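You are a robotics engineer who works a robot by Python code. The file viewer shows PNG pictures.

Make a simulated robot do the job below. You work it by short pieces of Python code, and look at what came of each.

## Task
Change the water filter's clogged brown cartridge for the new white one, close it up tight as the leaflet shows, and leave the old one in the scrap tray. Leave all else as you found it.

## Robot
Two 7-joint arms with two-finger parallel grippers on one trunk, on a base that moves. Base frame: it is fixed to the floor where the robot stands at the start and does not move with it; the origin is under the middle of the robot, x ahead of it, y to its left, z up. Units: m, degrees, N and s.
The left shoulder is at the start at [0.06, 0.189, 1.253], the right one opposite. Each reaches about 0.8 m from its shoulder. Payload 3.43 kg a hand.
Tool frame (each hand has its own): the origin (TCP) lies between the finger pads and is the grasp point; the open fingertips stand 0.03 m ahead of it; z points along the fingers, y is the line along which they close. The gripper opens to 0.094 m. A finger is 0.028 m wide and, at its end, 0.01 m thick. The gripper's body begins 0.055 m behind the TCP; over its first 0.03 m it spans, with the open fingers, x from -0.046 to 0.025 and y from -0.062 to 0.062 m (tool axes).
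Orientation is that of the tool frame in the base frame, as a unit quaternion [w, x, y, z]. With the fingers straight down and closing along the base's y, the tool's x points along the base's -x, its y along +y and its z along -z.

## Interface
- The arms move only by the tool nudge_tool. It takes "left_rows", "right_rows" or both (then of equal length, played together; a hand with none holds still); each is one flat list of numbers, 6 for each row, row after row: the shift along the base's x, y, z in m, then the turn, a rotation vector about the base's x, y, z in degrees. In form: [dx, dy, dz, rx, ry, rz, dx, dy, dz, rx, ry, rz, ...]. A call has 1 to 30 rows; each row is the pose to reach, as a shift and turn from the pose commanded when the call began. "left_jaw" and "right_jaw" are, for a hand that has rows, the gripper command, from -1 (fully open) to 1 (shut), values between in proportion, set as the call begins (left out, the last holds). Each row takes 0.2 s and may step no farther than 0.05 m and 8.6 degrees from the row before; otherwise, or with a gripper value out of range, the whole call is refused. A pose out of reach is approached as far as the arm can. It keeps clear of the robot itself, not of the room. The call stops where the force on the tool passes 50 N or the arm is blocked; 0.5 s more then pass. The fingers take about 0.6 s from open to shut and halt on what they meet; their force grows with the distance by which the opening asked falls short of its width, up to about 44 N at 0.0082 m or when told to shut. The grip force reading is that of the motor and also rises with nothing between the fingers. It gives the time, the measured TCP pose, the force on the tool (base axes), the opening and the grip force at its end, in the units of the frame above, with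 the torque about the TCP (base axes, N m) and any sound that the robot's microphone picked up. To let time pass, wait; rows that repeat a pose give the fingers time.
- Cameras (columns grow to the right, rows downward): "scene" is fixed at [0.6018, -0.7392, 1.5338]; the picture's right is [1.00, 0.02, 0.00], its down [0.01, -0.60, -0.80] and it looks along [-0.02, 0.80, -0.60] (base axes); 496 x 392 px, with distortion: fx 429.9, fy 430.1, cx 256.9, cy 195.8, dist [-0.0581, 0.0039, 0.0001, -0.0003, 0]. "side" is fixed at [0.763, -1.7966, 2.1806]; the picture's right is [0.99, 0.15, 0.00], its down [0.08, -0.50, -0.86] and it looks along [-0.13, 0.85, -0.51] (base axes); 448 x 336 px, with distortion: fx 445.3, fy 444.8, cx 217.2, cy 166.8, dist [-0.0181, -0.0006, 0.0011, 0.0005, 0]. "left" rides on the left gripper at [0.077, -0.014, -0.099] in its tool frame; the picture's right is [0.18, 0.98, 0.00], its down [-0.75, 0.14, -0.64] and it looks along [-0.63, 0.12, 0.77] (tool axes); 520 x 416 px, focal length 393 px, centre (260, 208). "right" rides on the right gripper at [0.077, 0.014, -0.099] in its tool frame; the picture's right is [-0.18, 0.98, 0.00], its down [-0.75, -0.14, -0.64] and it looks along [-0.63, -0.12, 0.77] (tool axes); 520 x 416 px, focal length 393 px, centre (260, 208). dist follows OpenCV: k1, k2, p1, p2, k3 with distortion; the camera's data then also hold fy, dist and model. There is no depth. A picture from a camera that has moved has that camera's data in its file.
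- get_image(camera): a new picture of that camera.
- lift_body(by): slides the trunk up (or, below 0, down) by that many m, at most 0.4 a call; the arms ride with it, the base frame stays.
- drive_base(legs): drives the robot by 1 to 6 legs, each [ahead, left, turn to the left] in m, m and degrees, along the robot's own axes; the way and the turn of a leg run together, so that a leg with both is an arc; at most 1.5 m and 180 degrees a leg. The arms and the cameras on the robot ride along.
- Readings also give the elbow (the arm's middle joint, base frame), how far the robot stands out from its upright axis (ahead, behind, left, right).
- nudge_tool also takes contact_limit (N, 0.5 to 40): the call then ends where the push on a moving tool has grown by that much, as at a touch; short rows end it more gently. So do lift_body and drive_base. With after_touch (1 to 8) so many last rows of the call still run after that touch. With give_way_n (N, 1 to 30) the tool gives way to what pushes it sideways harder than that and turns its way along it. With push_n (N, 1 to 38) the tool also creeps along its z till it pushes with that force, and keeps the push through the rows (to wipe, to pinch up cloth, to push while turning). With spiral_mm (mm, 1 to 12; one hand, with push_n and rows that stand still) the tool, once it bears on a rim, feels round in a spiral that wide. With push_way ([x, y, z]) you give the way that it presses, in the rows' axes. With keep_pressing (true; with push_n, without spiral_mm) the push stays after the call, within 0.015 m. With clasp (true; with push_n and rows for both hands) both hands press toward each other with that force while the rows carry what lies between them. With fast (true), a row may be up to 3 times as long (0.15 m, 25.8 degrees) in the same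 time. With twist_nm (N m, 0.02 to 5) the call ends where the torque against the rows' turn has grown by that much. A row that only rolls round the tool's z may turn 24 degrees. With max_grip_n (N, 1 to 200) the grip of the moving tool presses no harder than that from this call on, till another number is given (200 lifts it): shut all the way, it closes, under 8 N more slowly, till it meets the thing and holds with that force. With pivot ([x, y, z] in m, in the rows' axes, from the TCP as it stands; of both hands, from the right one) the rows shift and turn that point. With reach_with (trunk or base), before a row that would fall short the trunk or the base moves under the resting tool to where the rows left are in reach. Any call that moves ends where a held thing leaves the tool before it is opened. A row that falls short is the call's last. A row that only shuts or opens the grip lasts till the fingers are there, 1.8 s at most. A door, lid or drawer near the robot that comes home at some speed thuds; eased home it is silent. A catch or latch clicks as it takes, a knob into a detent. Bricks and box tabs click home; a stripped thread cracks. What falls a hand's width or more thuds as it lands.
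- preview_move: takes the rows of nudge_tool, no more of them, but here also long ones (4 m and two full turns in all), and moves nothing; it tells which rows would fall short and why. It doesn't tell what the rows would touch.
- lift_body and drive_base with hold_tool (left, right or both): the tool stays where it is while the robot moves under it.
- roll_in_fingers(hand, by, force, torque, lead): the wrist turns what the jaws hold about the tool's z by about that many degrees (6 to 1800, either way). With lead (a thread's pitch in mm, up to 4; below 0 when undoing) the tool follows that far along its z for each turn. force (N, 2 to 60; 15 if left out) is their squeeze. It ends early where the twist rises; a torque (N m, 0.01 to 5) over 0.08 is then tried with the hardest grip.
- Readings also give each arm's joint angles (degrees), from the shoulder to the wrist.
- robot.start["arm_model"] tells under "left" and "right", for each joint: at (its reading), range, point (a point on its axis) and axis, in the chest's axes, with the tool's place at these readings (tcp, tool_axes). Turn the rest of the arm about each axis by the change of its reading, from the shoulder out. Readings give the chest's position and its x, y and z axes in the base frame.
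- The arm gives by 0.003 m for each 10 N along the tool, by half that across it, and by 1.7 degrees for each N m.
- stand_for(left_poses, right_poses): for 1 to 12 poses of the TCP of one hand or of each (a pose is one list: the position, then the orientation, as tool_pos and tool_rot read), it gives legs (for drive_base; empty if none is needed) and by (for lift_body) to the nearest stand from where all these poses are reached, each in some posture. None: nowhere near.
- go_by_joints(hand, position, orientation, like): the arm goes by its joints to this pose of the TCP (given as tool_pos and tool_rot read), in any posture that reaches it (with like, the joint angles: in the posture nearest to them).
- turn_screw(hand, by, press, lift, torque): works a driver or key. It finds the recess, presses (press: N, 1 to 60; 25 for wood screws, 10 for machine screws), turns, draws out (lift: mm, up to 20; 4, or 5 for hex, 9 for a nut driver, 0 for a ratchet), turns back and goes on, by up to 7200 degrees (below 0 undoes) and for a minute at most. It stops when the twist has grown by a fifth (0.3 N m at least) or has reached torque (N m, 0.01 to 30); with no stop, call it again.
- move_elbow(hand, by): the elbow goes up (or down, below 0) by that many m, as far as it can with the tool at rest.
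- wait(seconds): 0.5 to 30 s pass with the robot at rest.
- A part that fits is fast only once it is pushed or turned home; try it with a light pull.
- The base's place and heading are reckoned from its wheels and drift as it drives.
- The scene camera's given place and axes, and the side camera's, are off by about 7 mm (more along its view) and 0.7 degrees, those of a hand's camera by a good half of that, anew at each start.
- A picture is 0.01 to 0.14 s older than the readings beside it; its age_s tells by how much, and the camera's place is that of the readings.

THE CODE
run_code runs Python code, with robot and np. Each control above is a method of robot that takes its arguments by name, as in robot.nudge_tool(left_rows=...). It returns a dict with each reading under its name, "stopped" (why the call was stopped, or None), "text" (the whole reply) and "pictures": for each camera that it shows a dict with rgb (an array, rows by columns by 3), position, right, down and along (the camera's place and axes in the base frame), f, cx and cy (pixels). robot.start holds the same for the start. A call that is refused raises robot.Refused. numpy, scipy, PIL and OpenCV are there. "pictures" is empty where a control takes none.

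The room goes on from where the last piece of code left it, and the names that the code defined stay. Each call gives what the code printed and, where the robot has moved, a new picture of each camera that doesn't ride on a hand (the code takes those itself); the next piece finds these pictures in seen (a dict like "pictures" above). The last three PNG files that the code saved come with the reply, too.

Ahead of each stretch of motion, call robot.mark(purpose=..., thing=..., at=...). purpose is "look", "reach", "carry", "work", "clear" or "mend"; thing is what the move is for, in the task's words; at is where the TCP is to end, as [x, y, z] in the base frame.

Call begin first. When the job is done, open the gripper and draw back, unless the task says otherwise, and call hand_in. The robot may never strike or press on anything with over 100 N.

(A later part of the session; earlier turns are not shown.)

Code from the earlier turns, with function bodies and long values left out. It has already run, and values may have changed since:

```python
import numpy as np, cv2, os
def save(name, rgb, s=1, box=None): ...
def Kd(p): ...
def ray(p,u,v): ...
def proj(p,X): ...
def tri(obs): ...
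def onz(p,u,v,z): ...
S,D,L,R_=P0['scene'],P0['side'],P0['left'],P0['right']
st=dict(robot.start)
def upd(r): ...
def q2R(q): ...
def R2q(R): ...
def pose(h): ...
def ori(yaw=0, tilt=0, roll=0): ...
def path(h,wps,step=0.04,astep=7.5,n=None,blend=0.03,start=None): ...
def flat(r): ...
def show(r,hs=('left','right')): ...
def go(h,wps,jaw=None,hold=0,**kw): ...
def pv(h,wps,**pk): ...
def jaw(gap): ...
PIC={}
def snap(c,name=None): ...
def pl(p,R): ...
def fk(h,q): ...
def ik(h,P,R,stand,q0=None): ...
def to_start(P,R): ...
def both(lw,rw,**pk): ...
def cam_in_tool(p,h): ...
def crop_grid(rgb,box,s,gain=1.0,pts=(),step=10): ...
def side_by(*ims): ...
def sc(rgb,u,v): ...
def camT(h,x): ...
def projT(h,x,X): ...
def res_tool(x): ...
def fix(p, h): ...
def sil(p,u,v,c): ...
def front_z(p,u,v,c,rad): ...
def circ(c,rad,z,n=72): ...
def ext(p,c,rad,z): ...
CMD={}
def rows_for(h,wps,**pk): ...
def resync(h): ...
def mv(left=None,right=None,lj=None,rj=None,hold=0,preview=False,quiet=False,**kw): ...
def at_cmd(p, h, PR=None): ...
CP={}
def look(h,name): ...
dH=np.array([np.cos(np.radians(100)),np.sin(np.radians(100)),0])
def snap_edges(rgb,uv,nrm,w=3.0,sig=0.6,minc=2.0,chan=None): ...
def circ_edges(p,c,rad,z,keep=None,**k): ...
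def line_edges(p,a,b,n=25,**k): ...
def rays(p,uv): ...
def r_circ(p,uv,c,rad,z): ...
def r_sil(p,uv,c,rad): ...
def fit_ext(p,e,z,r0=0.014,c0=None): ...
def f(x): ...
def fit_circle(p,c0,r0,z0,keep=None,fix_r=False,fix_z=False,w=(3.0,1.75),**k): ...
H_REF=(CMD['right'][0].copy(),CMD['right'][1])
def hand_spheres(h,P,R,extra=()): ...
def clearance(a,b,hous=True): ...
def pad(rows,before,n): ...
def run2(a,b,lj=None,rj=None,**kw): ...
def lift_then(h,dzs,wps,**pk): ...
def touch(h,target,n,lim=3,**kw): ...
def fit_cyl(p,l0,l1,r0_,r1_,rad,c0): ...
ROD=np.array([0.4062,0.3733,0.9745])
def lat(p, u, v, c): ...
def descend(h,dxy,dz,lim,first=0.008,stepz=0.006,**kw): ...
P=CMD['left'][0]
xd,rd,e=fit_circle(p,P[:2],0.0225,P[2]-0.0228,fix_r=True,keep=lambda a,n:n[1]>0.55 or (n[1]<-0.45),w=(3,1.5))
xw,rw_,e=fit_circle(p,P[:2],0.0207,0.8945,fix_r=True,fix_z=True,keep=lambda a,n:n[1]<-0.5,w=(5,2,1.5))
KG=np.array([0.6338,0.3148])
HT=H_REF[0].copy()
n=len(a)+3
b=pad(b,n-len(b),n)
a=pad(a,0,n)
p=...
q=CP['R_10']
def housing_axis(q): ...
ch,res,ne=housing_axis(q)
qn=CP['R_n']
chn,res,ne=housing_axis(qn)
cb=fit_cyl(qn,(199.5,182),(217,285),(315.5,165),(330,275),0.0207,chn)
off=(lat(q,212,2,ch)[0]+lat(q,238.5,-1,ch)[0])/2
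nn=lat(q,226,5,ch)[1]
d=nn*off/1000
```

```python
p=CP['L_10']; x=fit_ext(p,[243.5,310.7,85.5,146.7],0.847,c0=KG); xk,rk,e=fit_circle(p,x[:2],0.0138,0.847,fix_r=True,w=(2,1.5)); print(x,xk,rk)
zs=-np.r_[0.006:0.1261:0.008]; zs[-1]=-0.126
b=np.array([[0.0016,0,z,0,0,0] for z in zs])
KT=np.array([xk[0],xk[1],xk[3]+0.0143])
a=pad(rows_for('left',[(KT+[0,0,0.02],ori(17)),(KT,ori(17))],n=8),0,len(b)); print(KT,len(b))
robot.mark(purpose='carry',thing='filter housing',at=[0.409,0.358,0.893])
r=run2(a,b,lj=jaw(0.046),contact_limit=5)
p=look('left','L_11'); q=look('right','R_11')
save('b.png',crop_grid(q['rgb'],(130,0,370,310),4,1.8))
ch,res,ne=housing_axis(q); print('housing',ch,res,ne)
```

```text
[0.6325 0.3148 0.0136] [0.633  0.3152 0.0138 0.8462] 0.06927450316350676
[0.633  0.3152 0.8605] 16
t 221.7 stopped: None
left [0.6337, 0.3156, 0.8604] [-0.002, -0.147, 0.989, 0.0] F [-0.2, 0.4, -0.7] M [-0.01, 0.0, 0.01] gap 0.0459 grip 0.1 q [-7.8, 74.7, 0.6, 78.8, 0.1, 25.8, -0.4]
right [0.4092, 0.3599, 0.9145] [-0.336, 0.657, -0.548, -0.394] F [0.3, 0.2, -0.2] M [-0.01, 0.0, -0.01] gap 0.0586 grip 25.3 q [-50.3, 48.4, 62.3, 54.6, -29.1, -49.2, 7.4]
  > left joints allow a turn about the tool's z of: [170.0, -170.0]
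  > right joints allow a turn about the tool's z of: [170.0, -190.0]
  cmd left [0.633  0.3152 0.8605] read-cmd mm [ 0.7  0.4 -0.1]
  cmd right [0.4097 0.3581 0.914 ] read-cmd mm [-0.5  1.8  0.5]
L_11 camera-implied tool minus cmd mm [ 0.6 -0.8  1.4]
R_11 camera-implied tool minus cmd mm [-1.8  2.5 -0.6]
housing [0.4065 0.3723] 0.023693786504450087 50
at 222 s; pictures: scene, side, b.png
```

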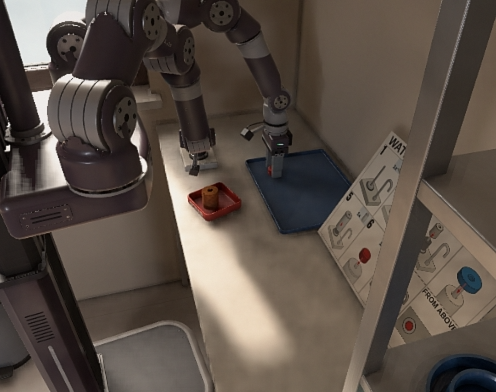

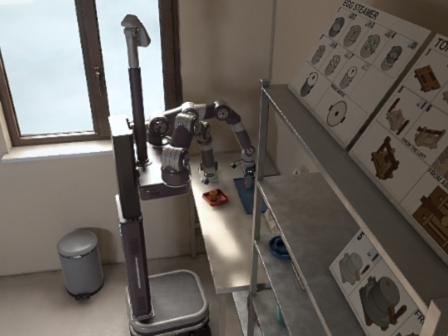

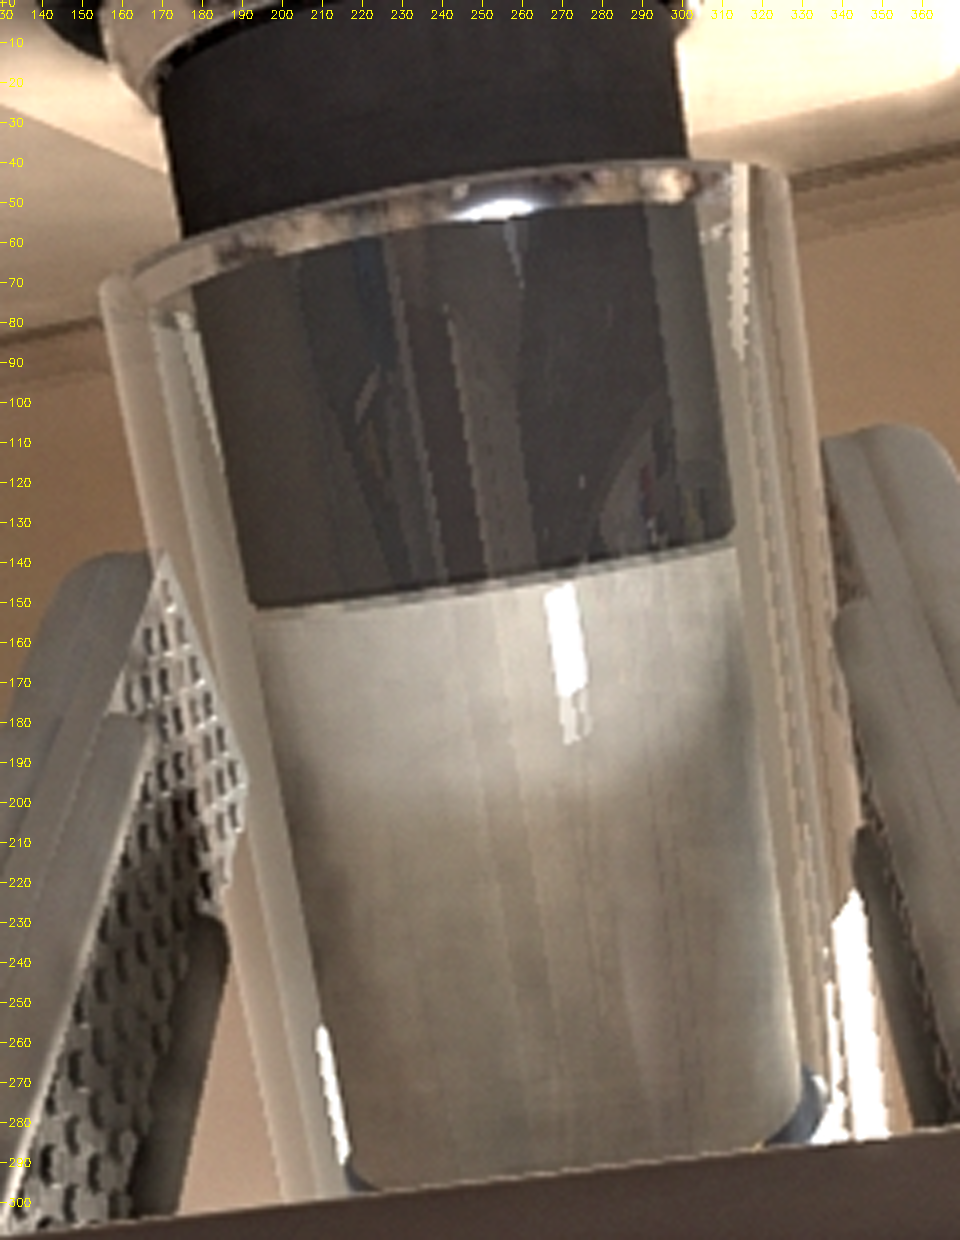

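```python
def blk(q,l0,l1,r0,r1): return fit_cyl(q,l0,l1,r0,r1,0.0207,ch)
q=CP['R_11']
print('now  block',blk(q,(178,75),(191.5,143),(304.5,60),(312.5,125)),blk(q,(169.3,25),(174,52),(299.5,14),(301.5,35)),'white',blk(q,(194,160),(208,240),(314.5,145),(327,250)),'housing',housing_axis(q)[0])
qn=CP['R_n']; print('R_n block',blk(qn,(179.5,78),(196.5,168),(302.5,58),(314,150)),'housing',housing_axis(qn)[0])
for n in ('R_e','R_f','R_h'):
    qq=at_cmd(PIC[n],'right',CMD['right']); print(n,'block',blk(qq,(184,95),(203.5,200),(306,80),(319,185)),'housing',fit_cyl(qq,(157.5,88),(166,130),(327.3,52),(334,105),0.0285,ch)[0])
save('a.png',side_by(*[crop_grid(PIC[n]['rgb'],(145,25,345,310),3,1.8) for n in ('R_n','R_11')]))
```

```text
now  block (array([0.4068, 0.3699]), 0.039342188007242956, 50) (array([0.4067, 0.3702]), 0.02256835564323767, 50) white (array([0.4073, 0.37  ]), 0.053103034736906585, 49) housing [0.4065 0.3723]
R_n block (array([0.4052, 0.3725]), 0.03207114238997985, 49) housing [0.4048 0.3726]
R_e block (array([0.4068, 0.373 ]), 0.02732001315004437, 47) housing [0.4069 0.3723]
R_f block (array([0.4067, 0.3726]), 0.03639151925683391, 50) housing [0.4067 0.3717]
R_h block (array([0.4068, 0.3721]), 0.07082383954413671, 45) housing [0.4065 0.3719]
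at 222 s; pictures: a.png
```

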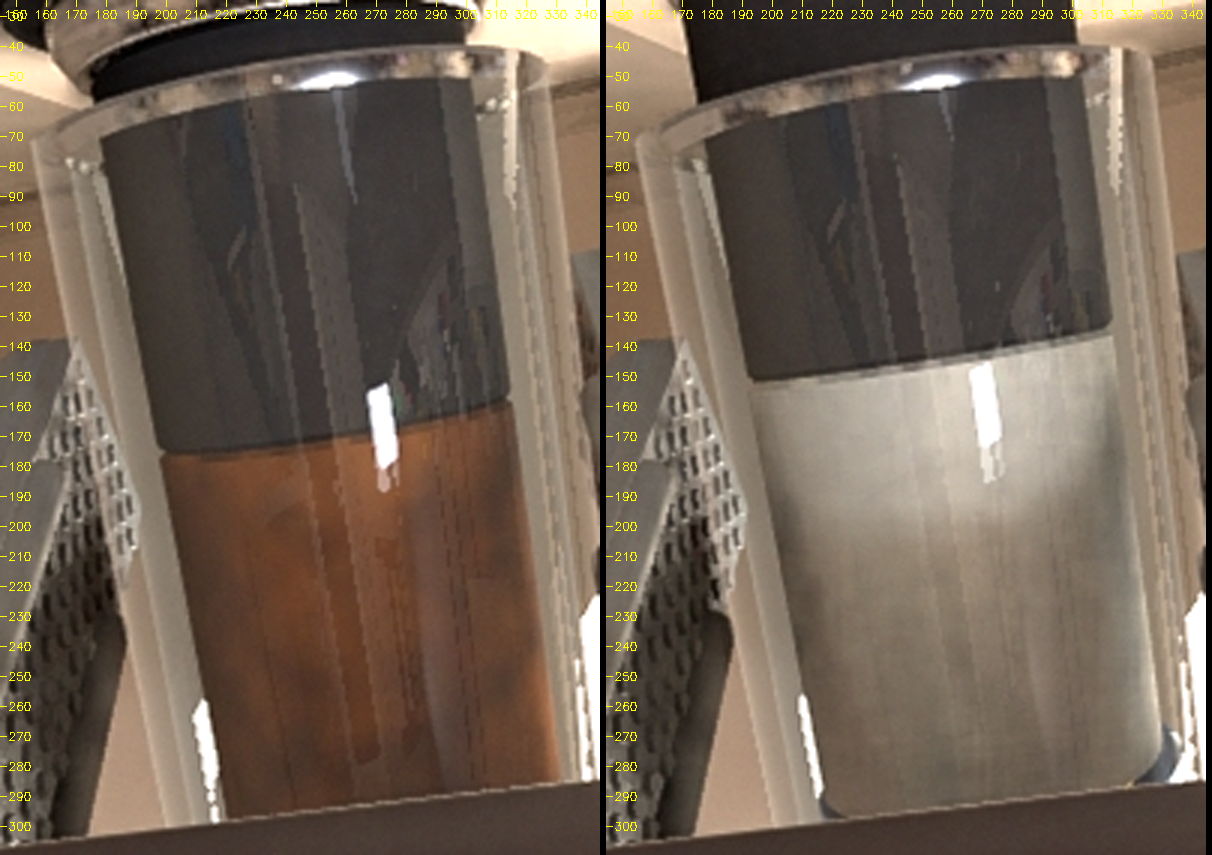

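```python
robot.mark(purpose='carry',thing='filter housing',at=[0.409,0.357,0.893])
r=descend('right',[0.0002,-0.0023],-0.026,7,first=0.002,stepz=0.003)
q=look('right','R_12')
save('a.png',side_by(*[crop_grid(PIC[n]['rgb'],(135,10,345,310),3,1.8) for n in ('R_e','R_12')]))
```

```text
t 224.2 stopped: stopped in row 9 (right hand): the force on the tool changed by as much as was asked; the commanded pose now lies on the row's line, as far along as the tool got
right [0.4075, 0.3575, 0.8939] [-0.336, 0.657, -0.548, -0.395] F [0.1, -0.3, -0.7] M [0.04, 0.05, 0.01] gap 0.0586 grip 25.6 q [-50.2, 53.3, 61.4, 51.7, -28.8, -50.2, 6.8]
  > right joints allow a turn about the tool's z of: [170.0, -190.0]
  > stopped in row 9 (right hand): the force on the tool changed by as much as was asked; the commanded pose now lies on the row's line, as far along as the tool got
  cmd right [0.4099 0.3558 0.8939] read-cmd mm [-2.4  1.7  0. ]
R_12 camera-implied tool minus cmd mm [-3.1  2.2 -2.4]
at 224 s; pictures: scene, side, a.png
```

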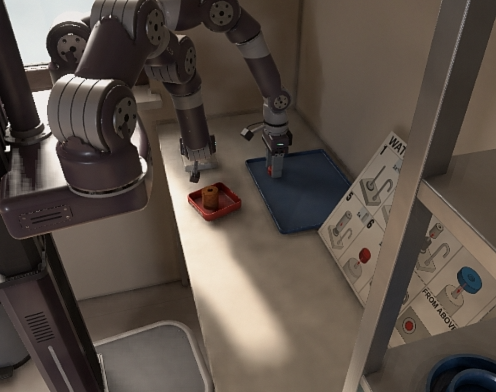

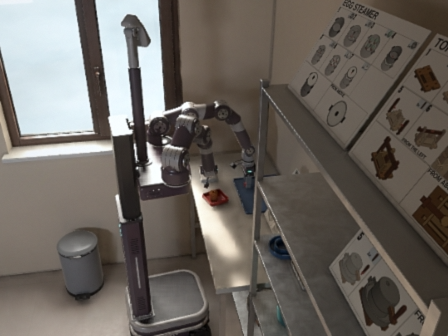

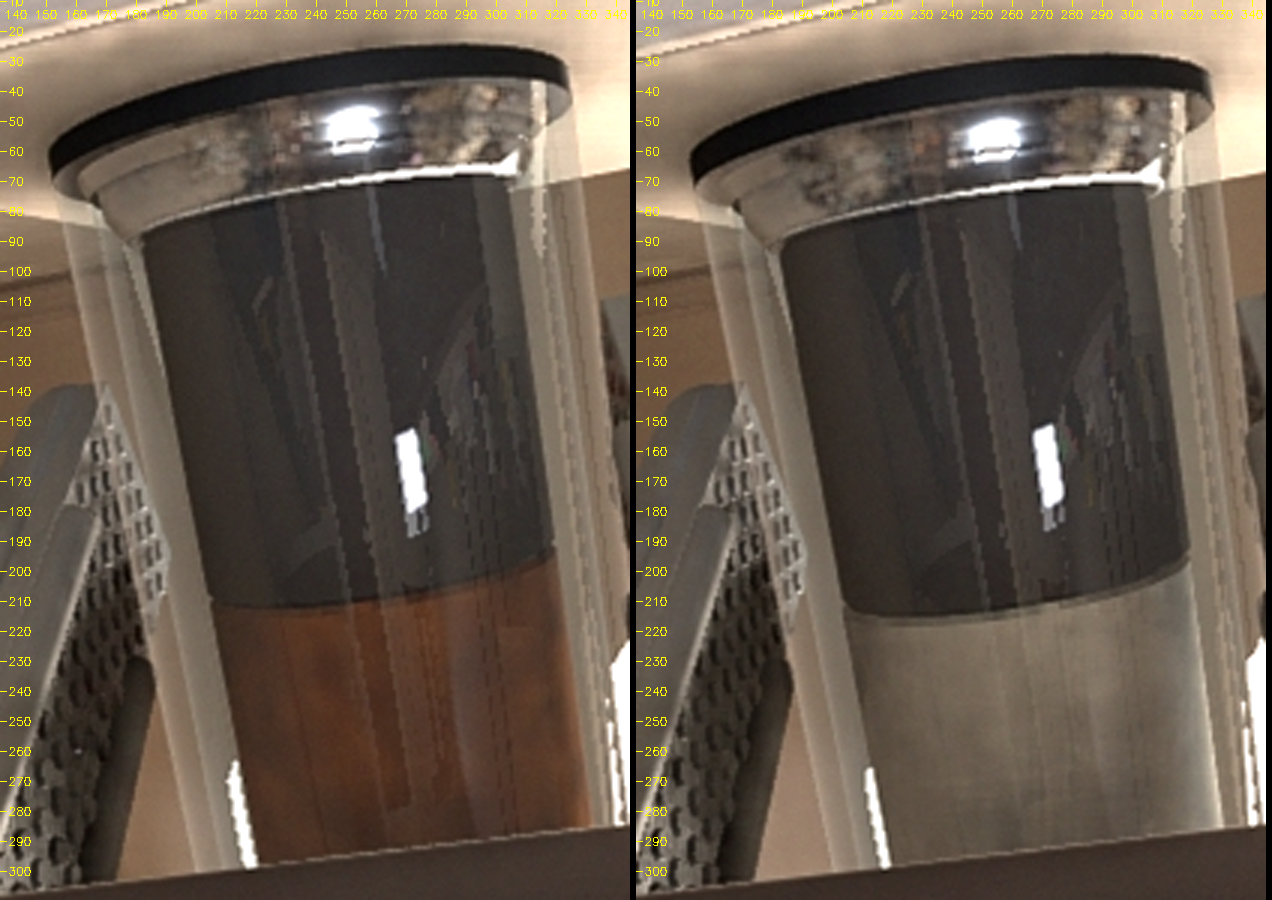

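```python
robot.mark(purpose='work',thing='filter housing',at=[0.408,0.357,0.893])
r=upd(robot.nudge_tool(right_rows=[0]*6*4,push_n=12,push_way=[0,0,-1],keep_pressing=True)); show(r,('right',))
p=CP['L_11']; xk,rk,e=fit_circle(p,CMD['left'][0][:2],0.0138,0.846,fix_r=True,w=(4,2,1.5)); print('knob rel',xk[[0,1,3]]-CMD['left'][0],rk)
robot.mark(purpose='reach',thing='red knob',at=[float(xk[0]),float(xk[1]),0.8605])
r=mv([([xk[0],xk[1],0.8605],ori(17))],lj=1,n=1,hold=1,max_grip_n=25)
if 0.031<st['left_finger_gap']<0.036:
    a=lift_then('left',[0.008,0.025],[([0.62,0.335,0.95],ori(20)),([0.52,0.385,1.04],ori(35)),([*ROD[:2],1.04],ori(45)),([*ROD[:2],1.022],ori(45))],step=0.036,blend=0.012)
    print(len(a),clearance(a,np.zeros_like(a),hous=False),robot.preview_move(left_rows=flat(a))['text'])
    robot.mark(purpose='carry',thing='red knob',at=[0.4062,0.3733,1.005])
    r=run2(a,None)
    p=look('left','L_13'); save('a.png',crop_grid(p['rgb'],(160,0,400,220),5,1.4))
    print([l for l in r['text'].split('\n') if l.startswith('right')])
```

```text
t 225.4 stopped: None
right [0.4077, 0.3577, 0.8938] [-0.336, 0.655, -0.547, -0.398] F [-1.5, -0.2, 9.0] M [0.06, 0.14, 0.06] gap 0.0586 grip 25.2 q [-50.0, 53.7, 61.2, 51.4, -29.0, -50.6, 7.0]
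  > right joints allow a turn about the tool's z of: [170.0, -190.0]
knob rel [-0.0002 -0.0011 -0.0138] 0.10996193114004744
t 226.4 stopped: None
left [0.6325, 0.3156, 0.8607] [-0.002, -0.147, 0.989, -0.001] F [0.1, 0.9, -0.6] M [0.02, 0.0, 0.01] gap 0.0331 grip 21.6 q [-7.9, 74.9, 0.6, 78.5, 0.3, 26.2, -0.5]
  > left joints allow a turn about the tool's z of: [170.0, -170.0]
  cmd left [0.6328 0.3141 0.8605] read-cmd mm [-0.3  1.5  0.2]
13 [0.042 0.046 0.051 0.065 0.076 0.085 0.083 0.078 0.071 0.052 0.042 0.037
 0.026] every row is in reach
t 230.1 stopped: None
left [0.4077, 0.3751, 1.0183] [0.0, -0.383, 0.924, -0.001] F [-0.2, -0.4, 0.1] M [-0.01, 0.0, 0.0] gap 0.0331 grip 22.0 q [17.1, 29.0, 11.7, 127.8, 0.4, 11.5, 2.6]
  > left joints allow a turn about the tool's z of: [170.0, -170.0]
  cmd left [0.4062 0.3733 1.022 ] read-cmd mm [ 1.5  1.8 -3.7]
L_13 camera-implied tool minus cmd mm [ 1.5  1.9 -1.2]
['right_tool_pos: [0.4078, 0.3577, 0.8937]', 'right_tool_rot: [-0.337, 0.655, -0.546, -0.399]', 'right_contact_force: [-1.7, -1.2, 11.1]', 'right_still pressing with: 12', 'right_moment: [0.15, 0.18, 0.02]', 'right_finger_gap: 0.0586', 'right_grasp_force: 25.0', 'right_joint angles: [-49.8, 54.0, 61.1, 51.2, -29.3, -50.9, 7.1]', 'right_elbow: [0.419, 0.0839, 1.2415]']
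at 230 s; pictures: scene, side, a.png
```

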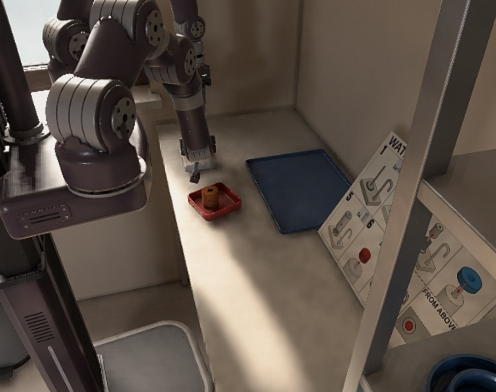

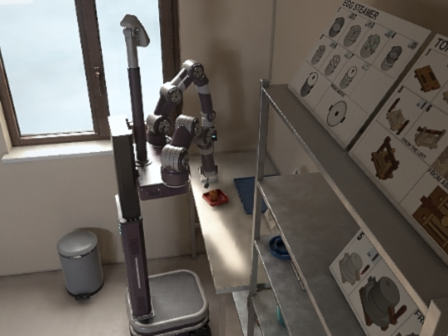

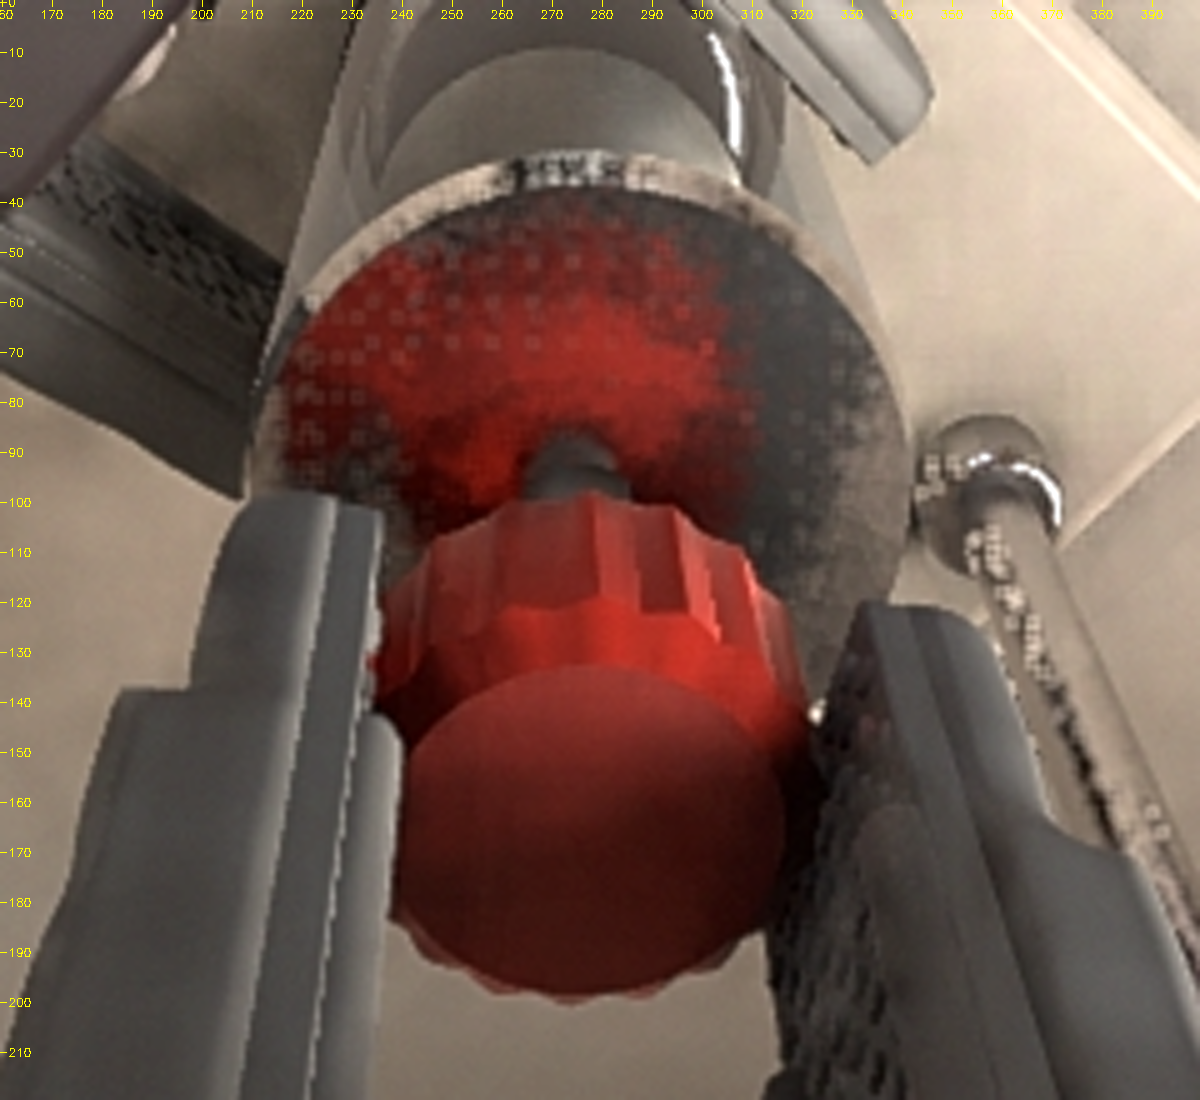

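```python
p=CP['L_13']; P=CMD['left'][0]
xk,rk,e=fit_circle(p,P[:2],0.0138,P[2]-0.013,fix_r=True,keep=lambda a,n:n[0]>-0.8,w=(4,2,1.5)); print('knob',xk,rk)
for z in (0.963,0.965,0.967): print(z,fit_ext(p,[208.3,341.8,37.3,np.nan],z,0.028))
xl,rl,e2=fit_circle(p,[0.4045,0.3715],0.0279,0.965,fix_r=True,keep=lambda a,n:n[1]<0.15,w=(3,1.75)); print('lid',xl,rl)
for z in (0.894,0.897): print('white bottom',fit_circle(p,[0.4045,0.3715],0.0207,z,fix_r=True,fix_z=True,keep=lambda a,n:n[1]<-0.6,w=(3,2,1.5))[:2])
print('rod',lat(p,264,98,xk)[0],lat(p,285.7,98,xk)[0],lat(p,275,98,xk)[1])
save('a.png',crop_grid(p['rgb'],(190,0,370,210),4,1.4,pts=np.vstack([e,e2])))
```

```text
knob [0.4067 0.3732 0.0138 1.0081] 0.10348226812185134
0.963 [0.4058 0.3726 0.0284]
0.965 [0.4053 0.3718 0.028 ]
0.967 [0.4048 0.3709 0.0276]
lid [0.4051 0.3716 0.0279 0.9649] 0.0628089705385429
white bottom (array([0.4058, 0.3714, 0.0207, 0.894 ]), 0.0743304189310054)
white bottom (array([0.4055, 0.3708, 0.0207, 0.897 ]), 0.046477461919713914)
rod -4.218424315417268 5.483550627876018 [-0.8646  0.5024]
at 230 s; pictures: a.png
```

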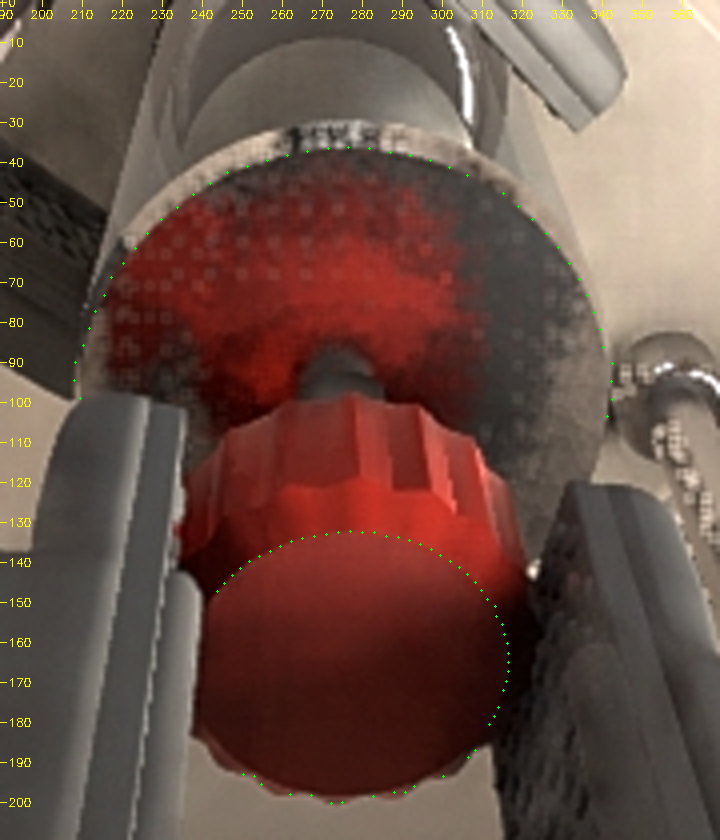

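```python
r=descend('left',[-0.0014,-0.0017],-0.022,4,first=0.002,stepz=0.0025)
p=look('left','L_14'); P=CMD['left'][0]
xk,rk,e=fit_circle(p,P[:2],0.0138,P[2]-0.0139,fix_r=True,keep=lambda a,n:n[0]>-0.8,w=(3,2,1.5)); print('knob',xk,rk)
xl,rl,e2=fit_circle(p,P[:2],0.0279,0.963,fix_r=True,keep=lambda a,n:n[1]<0.0,w=(3,1.75)); print('lid',xl,rl,'knob over lid',xk[3]-xl[3])
save('a.png',side_by(crop_grid(p['rgb'],(190,20,370,210),4,1.4,pts=np.vstack([e,e2])),crop_grid(PIC['L_g']['rgb'],(190,20,370,210),4,1.4)))
```

```text
t 232.3 stopped: stopped in row 8 (left hand): the force on the tool changed by as much as was asked; the commanded pose now lies on the row's line, as far along as the tool got
left [0.4057, 0.3705, 1.0059] [-0.001, -0.382, 0.924, 0.001] F [0.9, -2.5, -0.6] M [0.0, 0.02, -0.01] gap 0.0331 grip 21.4 q [16.9, 30.8, 13.2, 127.5, 0.1, 8.5, 3.0]
  > left joints allow a turn about the tool's z of: [170.0, -170.0]
  > stopped in row 8 (left hand): the force on the tool changed by as much as was asked; the commanded pose now lies on the row's line, as far along as the tool got
  cmd left [0.4048 0.3716 1.0059] read-cmd mm [ 0.9 -1.1  0. ]
L_14 camera-implied tool minus cmd mm [ 0.5 -1.3 -0.7]
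knob [0.4056 0.3721 0.0138 0.9906] 0.050748290731627774
lid [0.4049 0.3711 0.0279 0.9639] 0.1186670873190819 knob over lid 0.02673965875651152
at 232 s; pictures: scene, side, a.png
```

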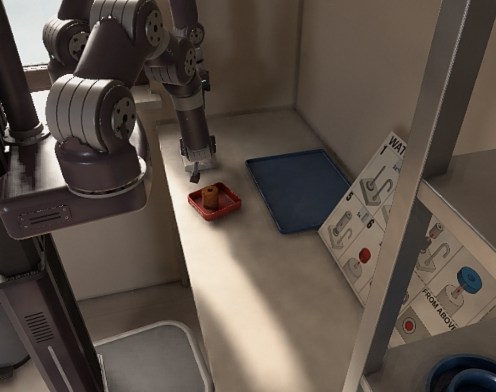

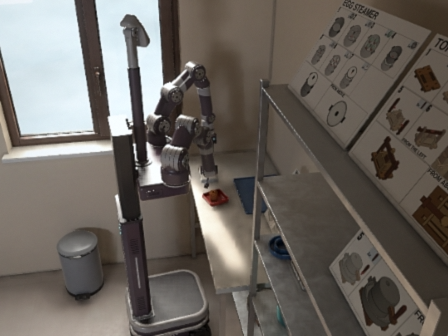

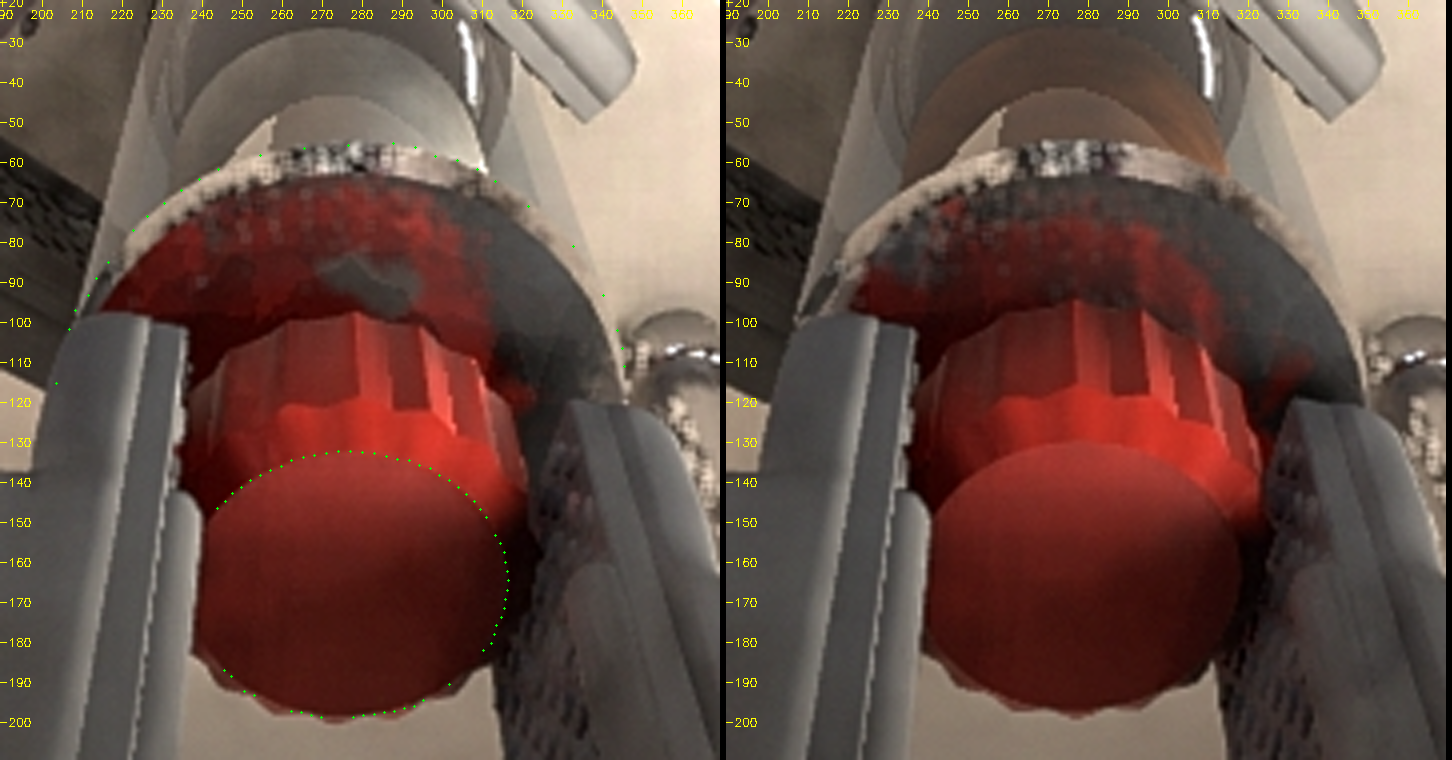

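```python
robot.mark(purpose='work',thing='red knob',at=[0.405,0.371,0.998])
rows=[[0.0002,-0.0005,0,0,0,0]]*2+[[0.0002,-0.0005,0,0,0,-a_] for a_ in np.arange(8,145,8)]
r=upd(robot.nudge_tool(left_rows=flat(rows),push_n=4,twist_nm=0.15)); show(r)
p=snap('left','L_15'); save('a.png',crop_grid(p['rgb'],(150,0,410,230),4,1.4))
```

```text
t 236.7 stopped: None
left [0.4055, 0.3729, 1.0042] [-0.001, 0.762, 0.647, 0.001] F [0.3, 5.8, 5.4] M [0.01, 0.15, 0.04] gap 0.0331 grip 21.0 q [16.7, 29.4, 15.6, 126.1, -1.6, 8.6, -139.5]
right [0.4079, 0.3577, 0.8937] [-0.337, 0.655, -0.547, -0.399] F [1.2, -1.8, 9.5] M [0.13, 0.14, 0.03] gap 0.0586 grip 24.8 q [-49.9, 53.8, 61.2, 51.3, -29.2, -50.8, 7.0]
  > left joints allow a turn about the tool's z of: [30.0, -310.0]
at 237 s; pictures: scene, side, a.png
```

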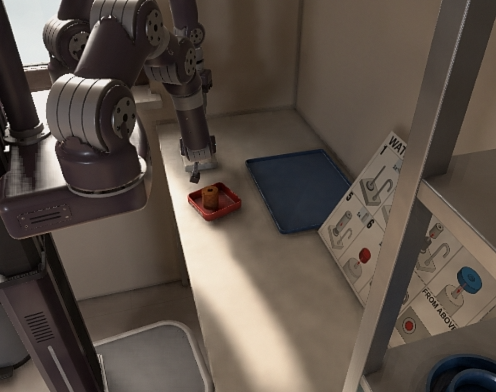

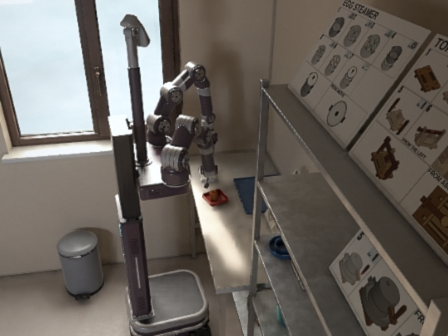

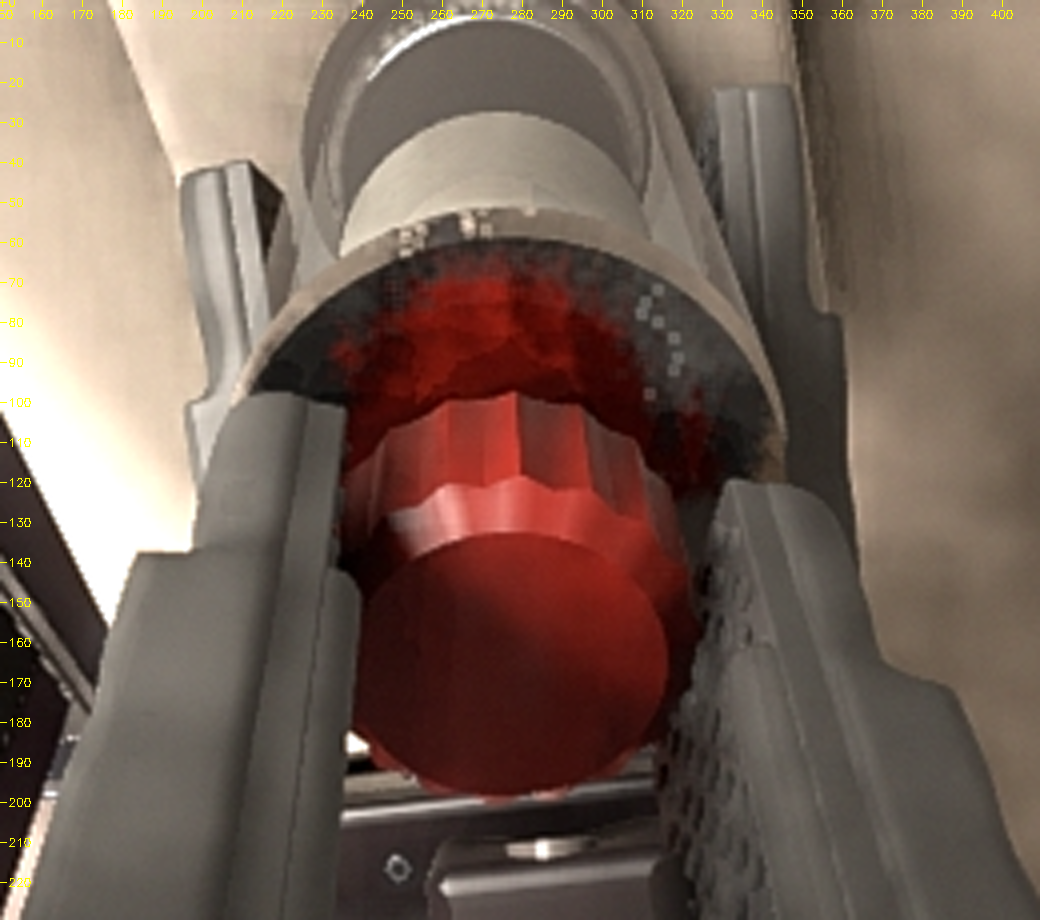

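```python
r=upd(robot.roll_in_fingers(hand='left',by=1700,force=18,lead=1.4)); show(r)
def knob_state(name):
    p=snap('left',name); p=at_cmd(p,'left',pose('left')); CP[name]=p; P=pose('left')[0]
    xk,rk,e=fit_circle(p,P[:2],0.0138,P[2]-0.0139,fix_r=True,w=(4,2,1.5)); print('knob',xk,round(rk,2),'rel',xk[[0,1,3]]-P)
    save('a.png',crop_grid(p['rgb'],(150,0,410,230),4,1.4,pts=e))
knob_state('L_16')
```

```text
t 302.9 stopped: None
left [0.4059, 0.3732, 0.9998] [0.002, 0.816, 0.579, 0.007] F [0.2, -1.4, -0.8] M [-0.02, -0.02, 0.01] gap 0.0512 grip 0.1 q [17.0, 20.3, 32.4, 116.1, 1.4, 10.5, -152.7]
right [0.4077, 0.3576, 0.8935] [-0.336, 0.655, -0.547, -0.399] F [0.8, 0.0, 10.7] M [-0.02, 0.17, 0.07] gap 0.0586 grip 24.8 q [-49.9, 54.0, 61.1, 51.2, -29.2, -50.7, 7.1]
  > fingers rolled: 1090.0
  > strokes: 7
knob [0.406  0.3758 0.0138 0.9884] 0.1 rel [ 0.0001  0.0026 -0.0114]
at 303 s; pictures: scene, side, a.png
```

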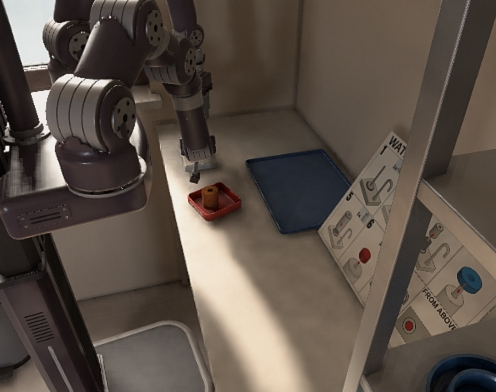

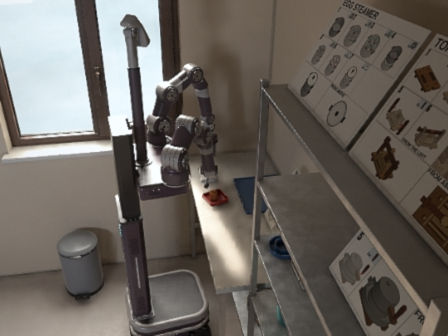

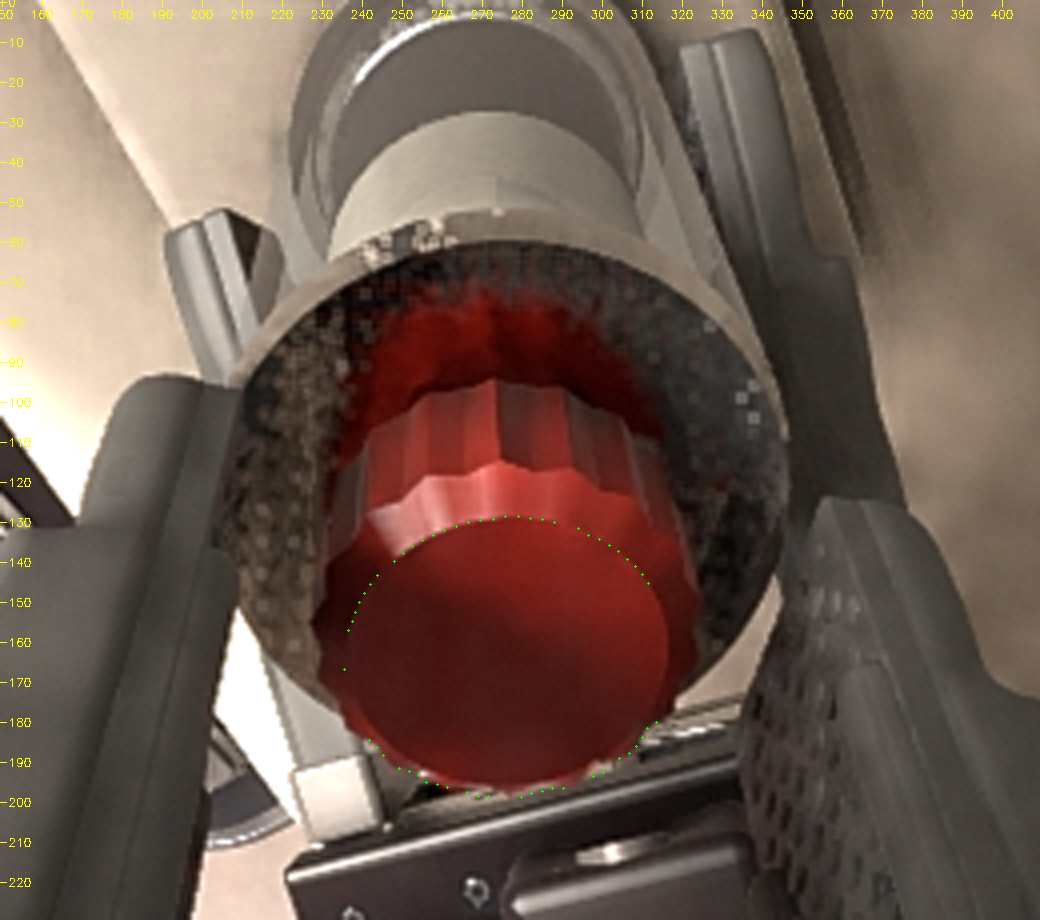

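```python
r=upd(robot.roll_in_fingers(hand='left',by=900,force=18,lead=1.4)); show(r)
knob_state('L_17')
```

```text
t 348.7 stopped: it turns too hard, or the strokes slip, at about 0.57 N m
left [0.4055, 0.3732, 0.9992] [-0.001, 0.876, -0.482, 0.005] F [0.3, -0.3, -0.6] M [0.01, 0.03, 0.01] gap 0.051 grip 0.1 q [17.3, 20.0, 33.1, 115.1, 1.7, 11.4, 78.5]
right [0.4084, 0.3568, 0.8911] [-0.338, 0.653, -0.549, -0.398] F [-0.3, -4.3, 10.6] M [0.29, -0.06, -0.58] gap 0.0574 grip 22.7 q [-49.9, 54.2, 61.2, 51.2, -28.7, -51.1, 6.9]
  > fingers rolled: 247.0
  > strokes: 6
  > stopped: it turns too hard, or the strokes slip, at about 0.57 N m
knob [0.4046 0.3738 0.0138 0.9822] 0.14 rel [-0.0009  0.0006 -0.017 ]
at 349 s; pictures: scene, side, a.png
```

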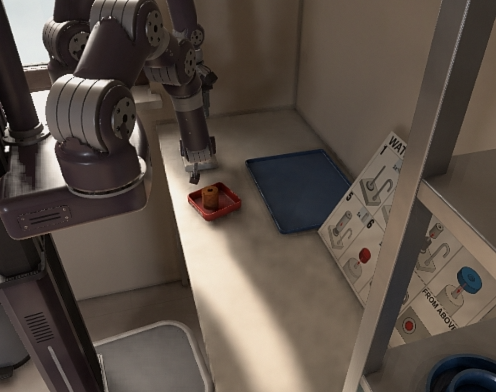

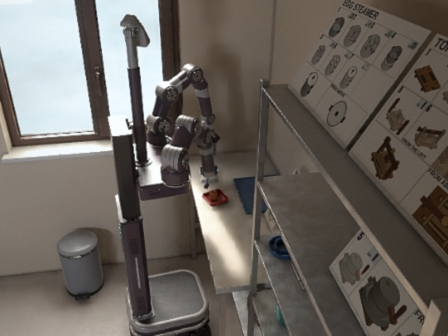

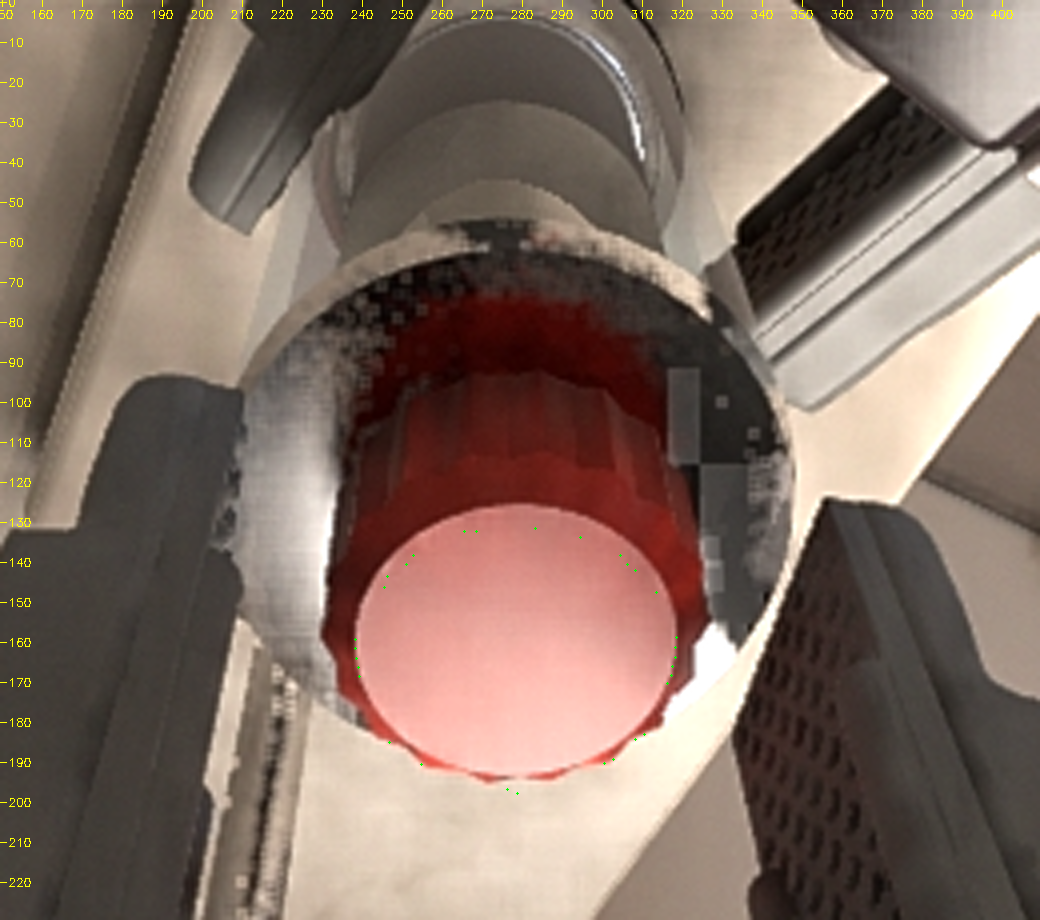

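```python
q=snap('right','R_17'); p=CP['L_17']
save('a.png',side_by(crop_grid(PIC['R_12']['rgb'],(0,0,520,320),1.5,1.6,step=40),crop_grid(q['rgb'],(0,0,520,320),1.5,1.6,step=40)))
save('b.png',crop_grid(p['rgb'],(0,0,520,300),2,1.3,step=20))
s1=snap('scene')
save('c.png',side_by(crop_grid(S['rgb'],(165,125,235,185),8,1.4),crop_grid(s1['rgb'],(165,125,235,185),8,1.4)))
x=fit_ext(p,[238.3,318.5,125.2,192.7],0.984); xk,rk,e=fit_circle(p,x[:2],0.0138,0.984,fix_r=True,w=(2,1.5)); print(xk,rk)
xl,rl,e2=fit_circle(p,xk[:2],0.0279,xk[3]-0.0205,fix_r=True,w=(2.5,1.75),keep=lambda a,n:n[0]>-0.8 and n[1]<0.4); print(xl,rl,xk[3]-xl[3])
```

```text
[0.4061 0.3723 0.0138 0.9827] 0.029983820622888138
[0.4053 0.3723 0.0279 0.9613] 0.14952797638232396 0.02139942582401655
at 349 s; pictures: a.png, b.png, c.png
```

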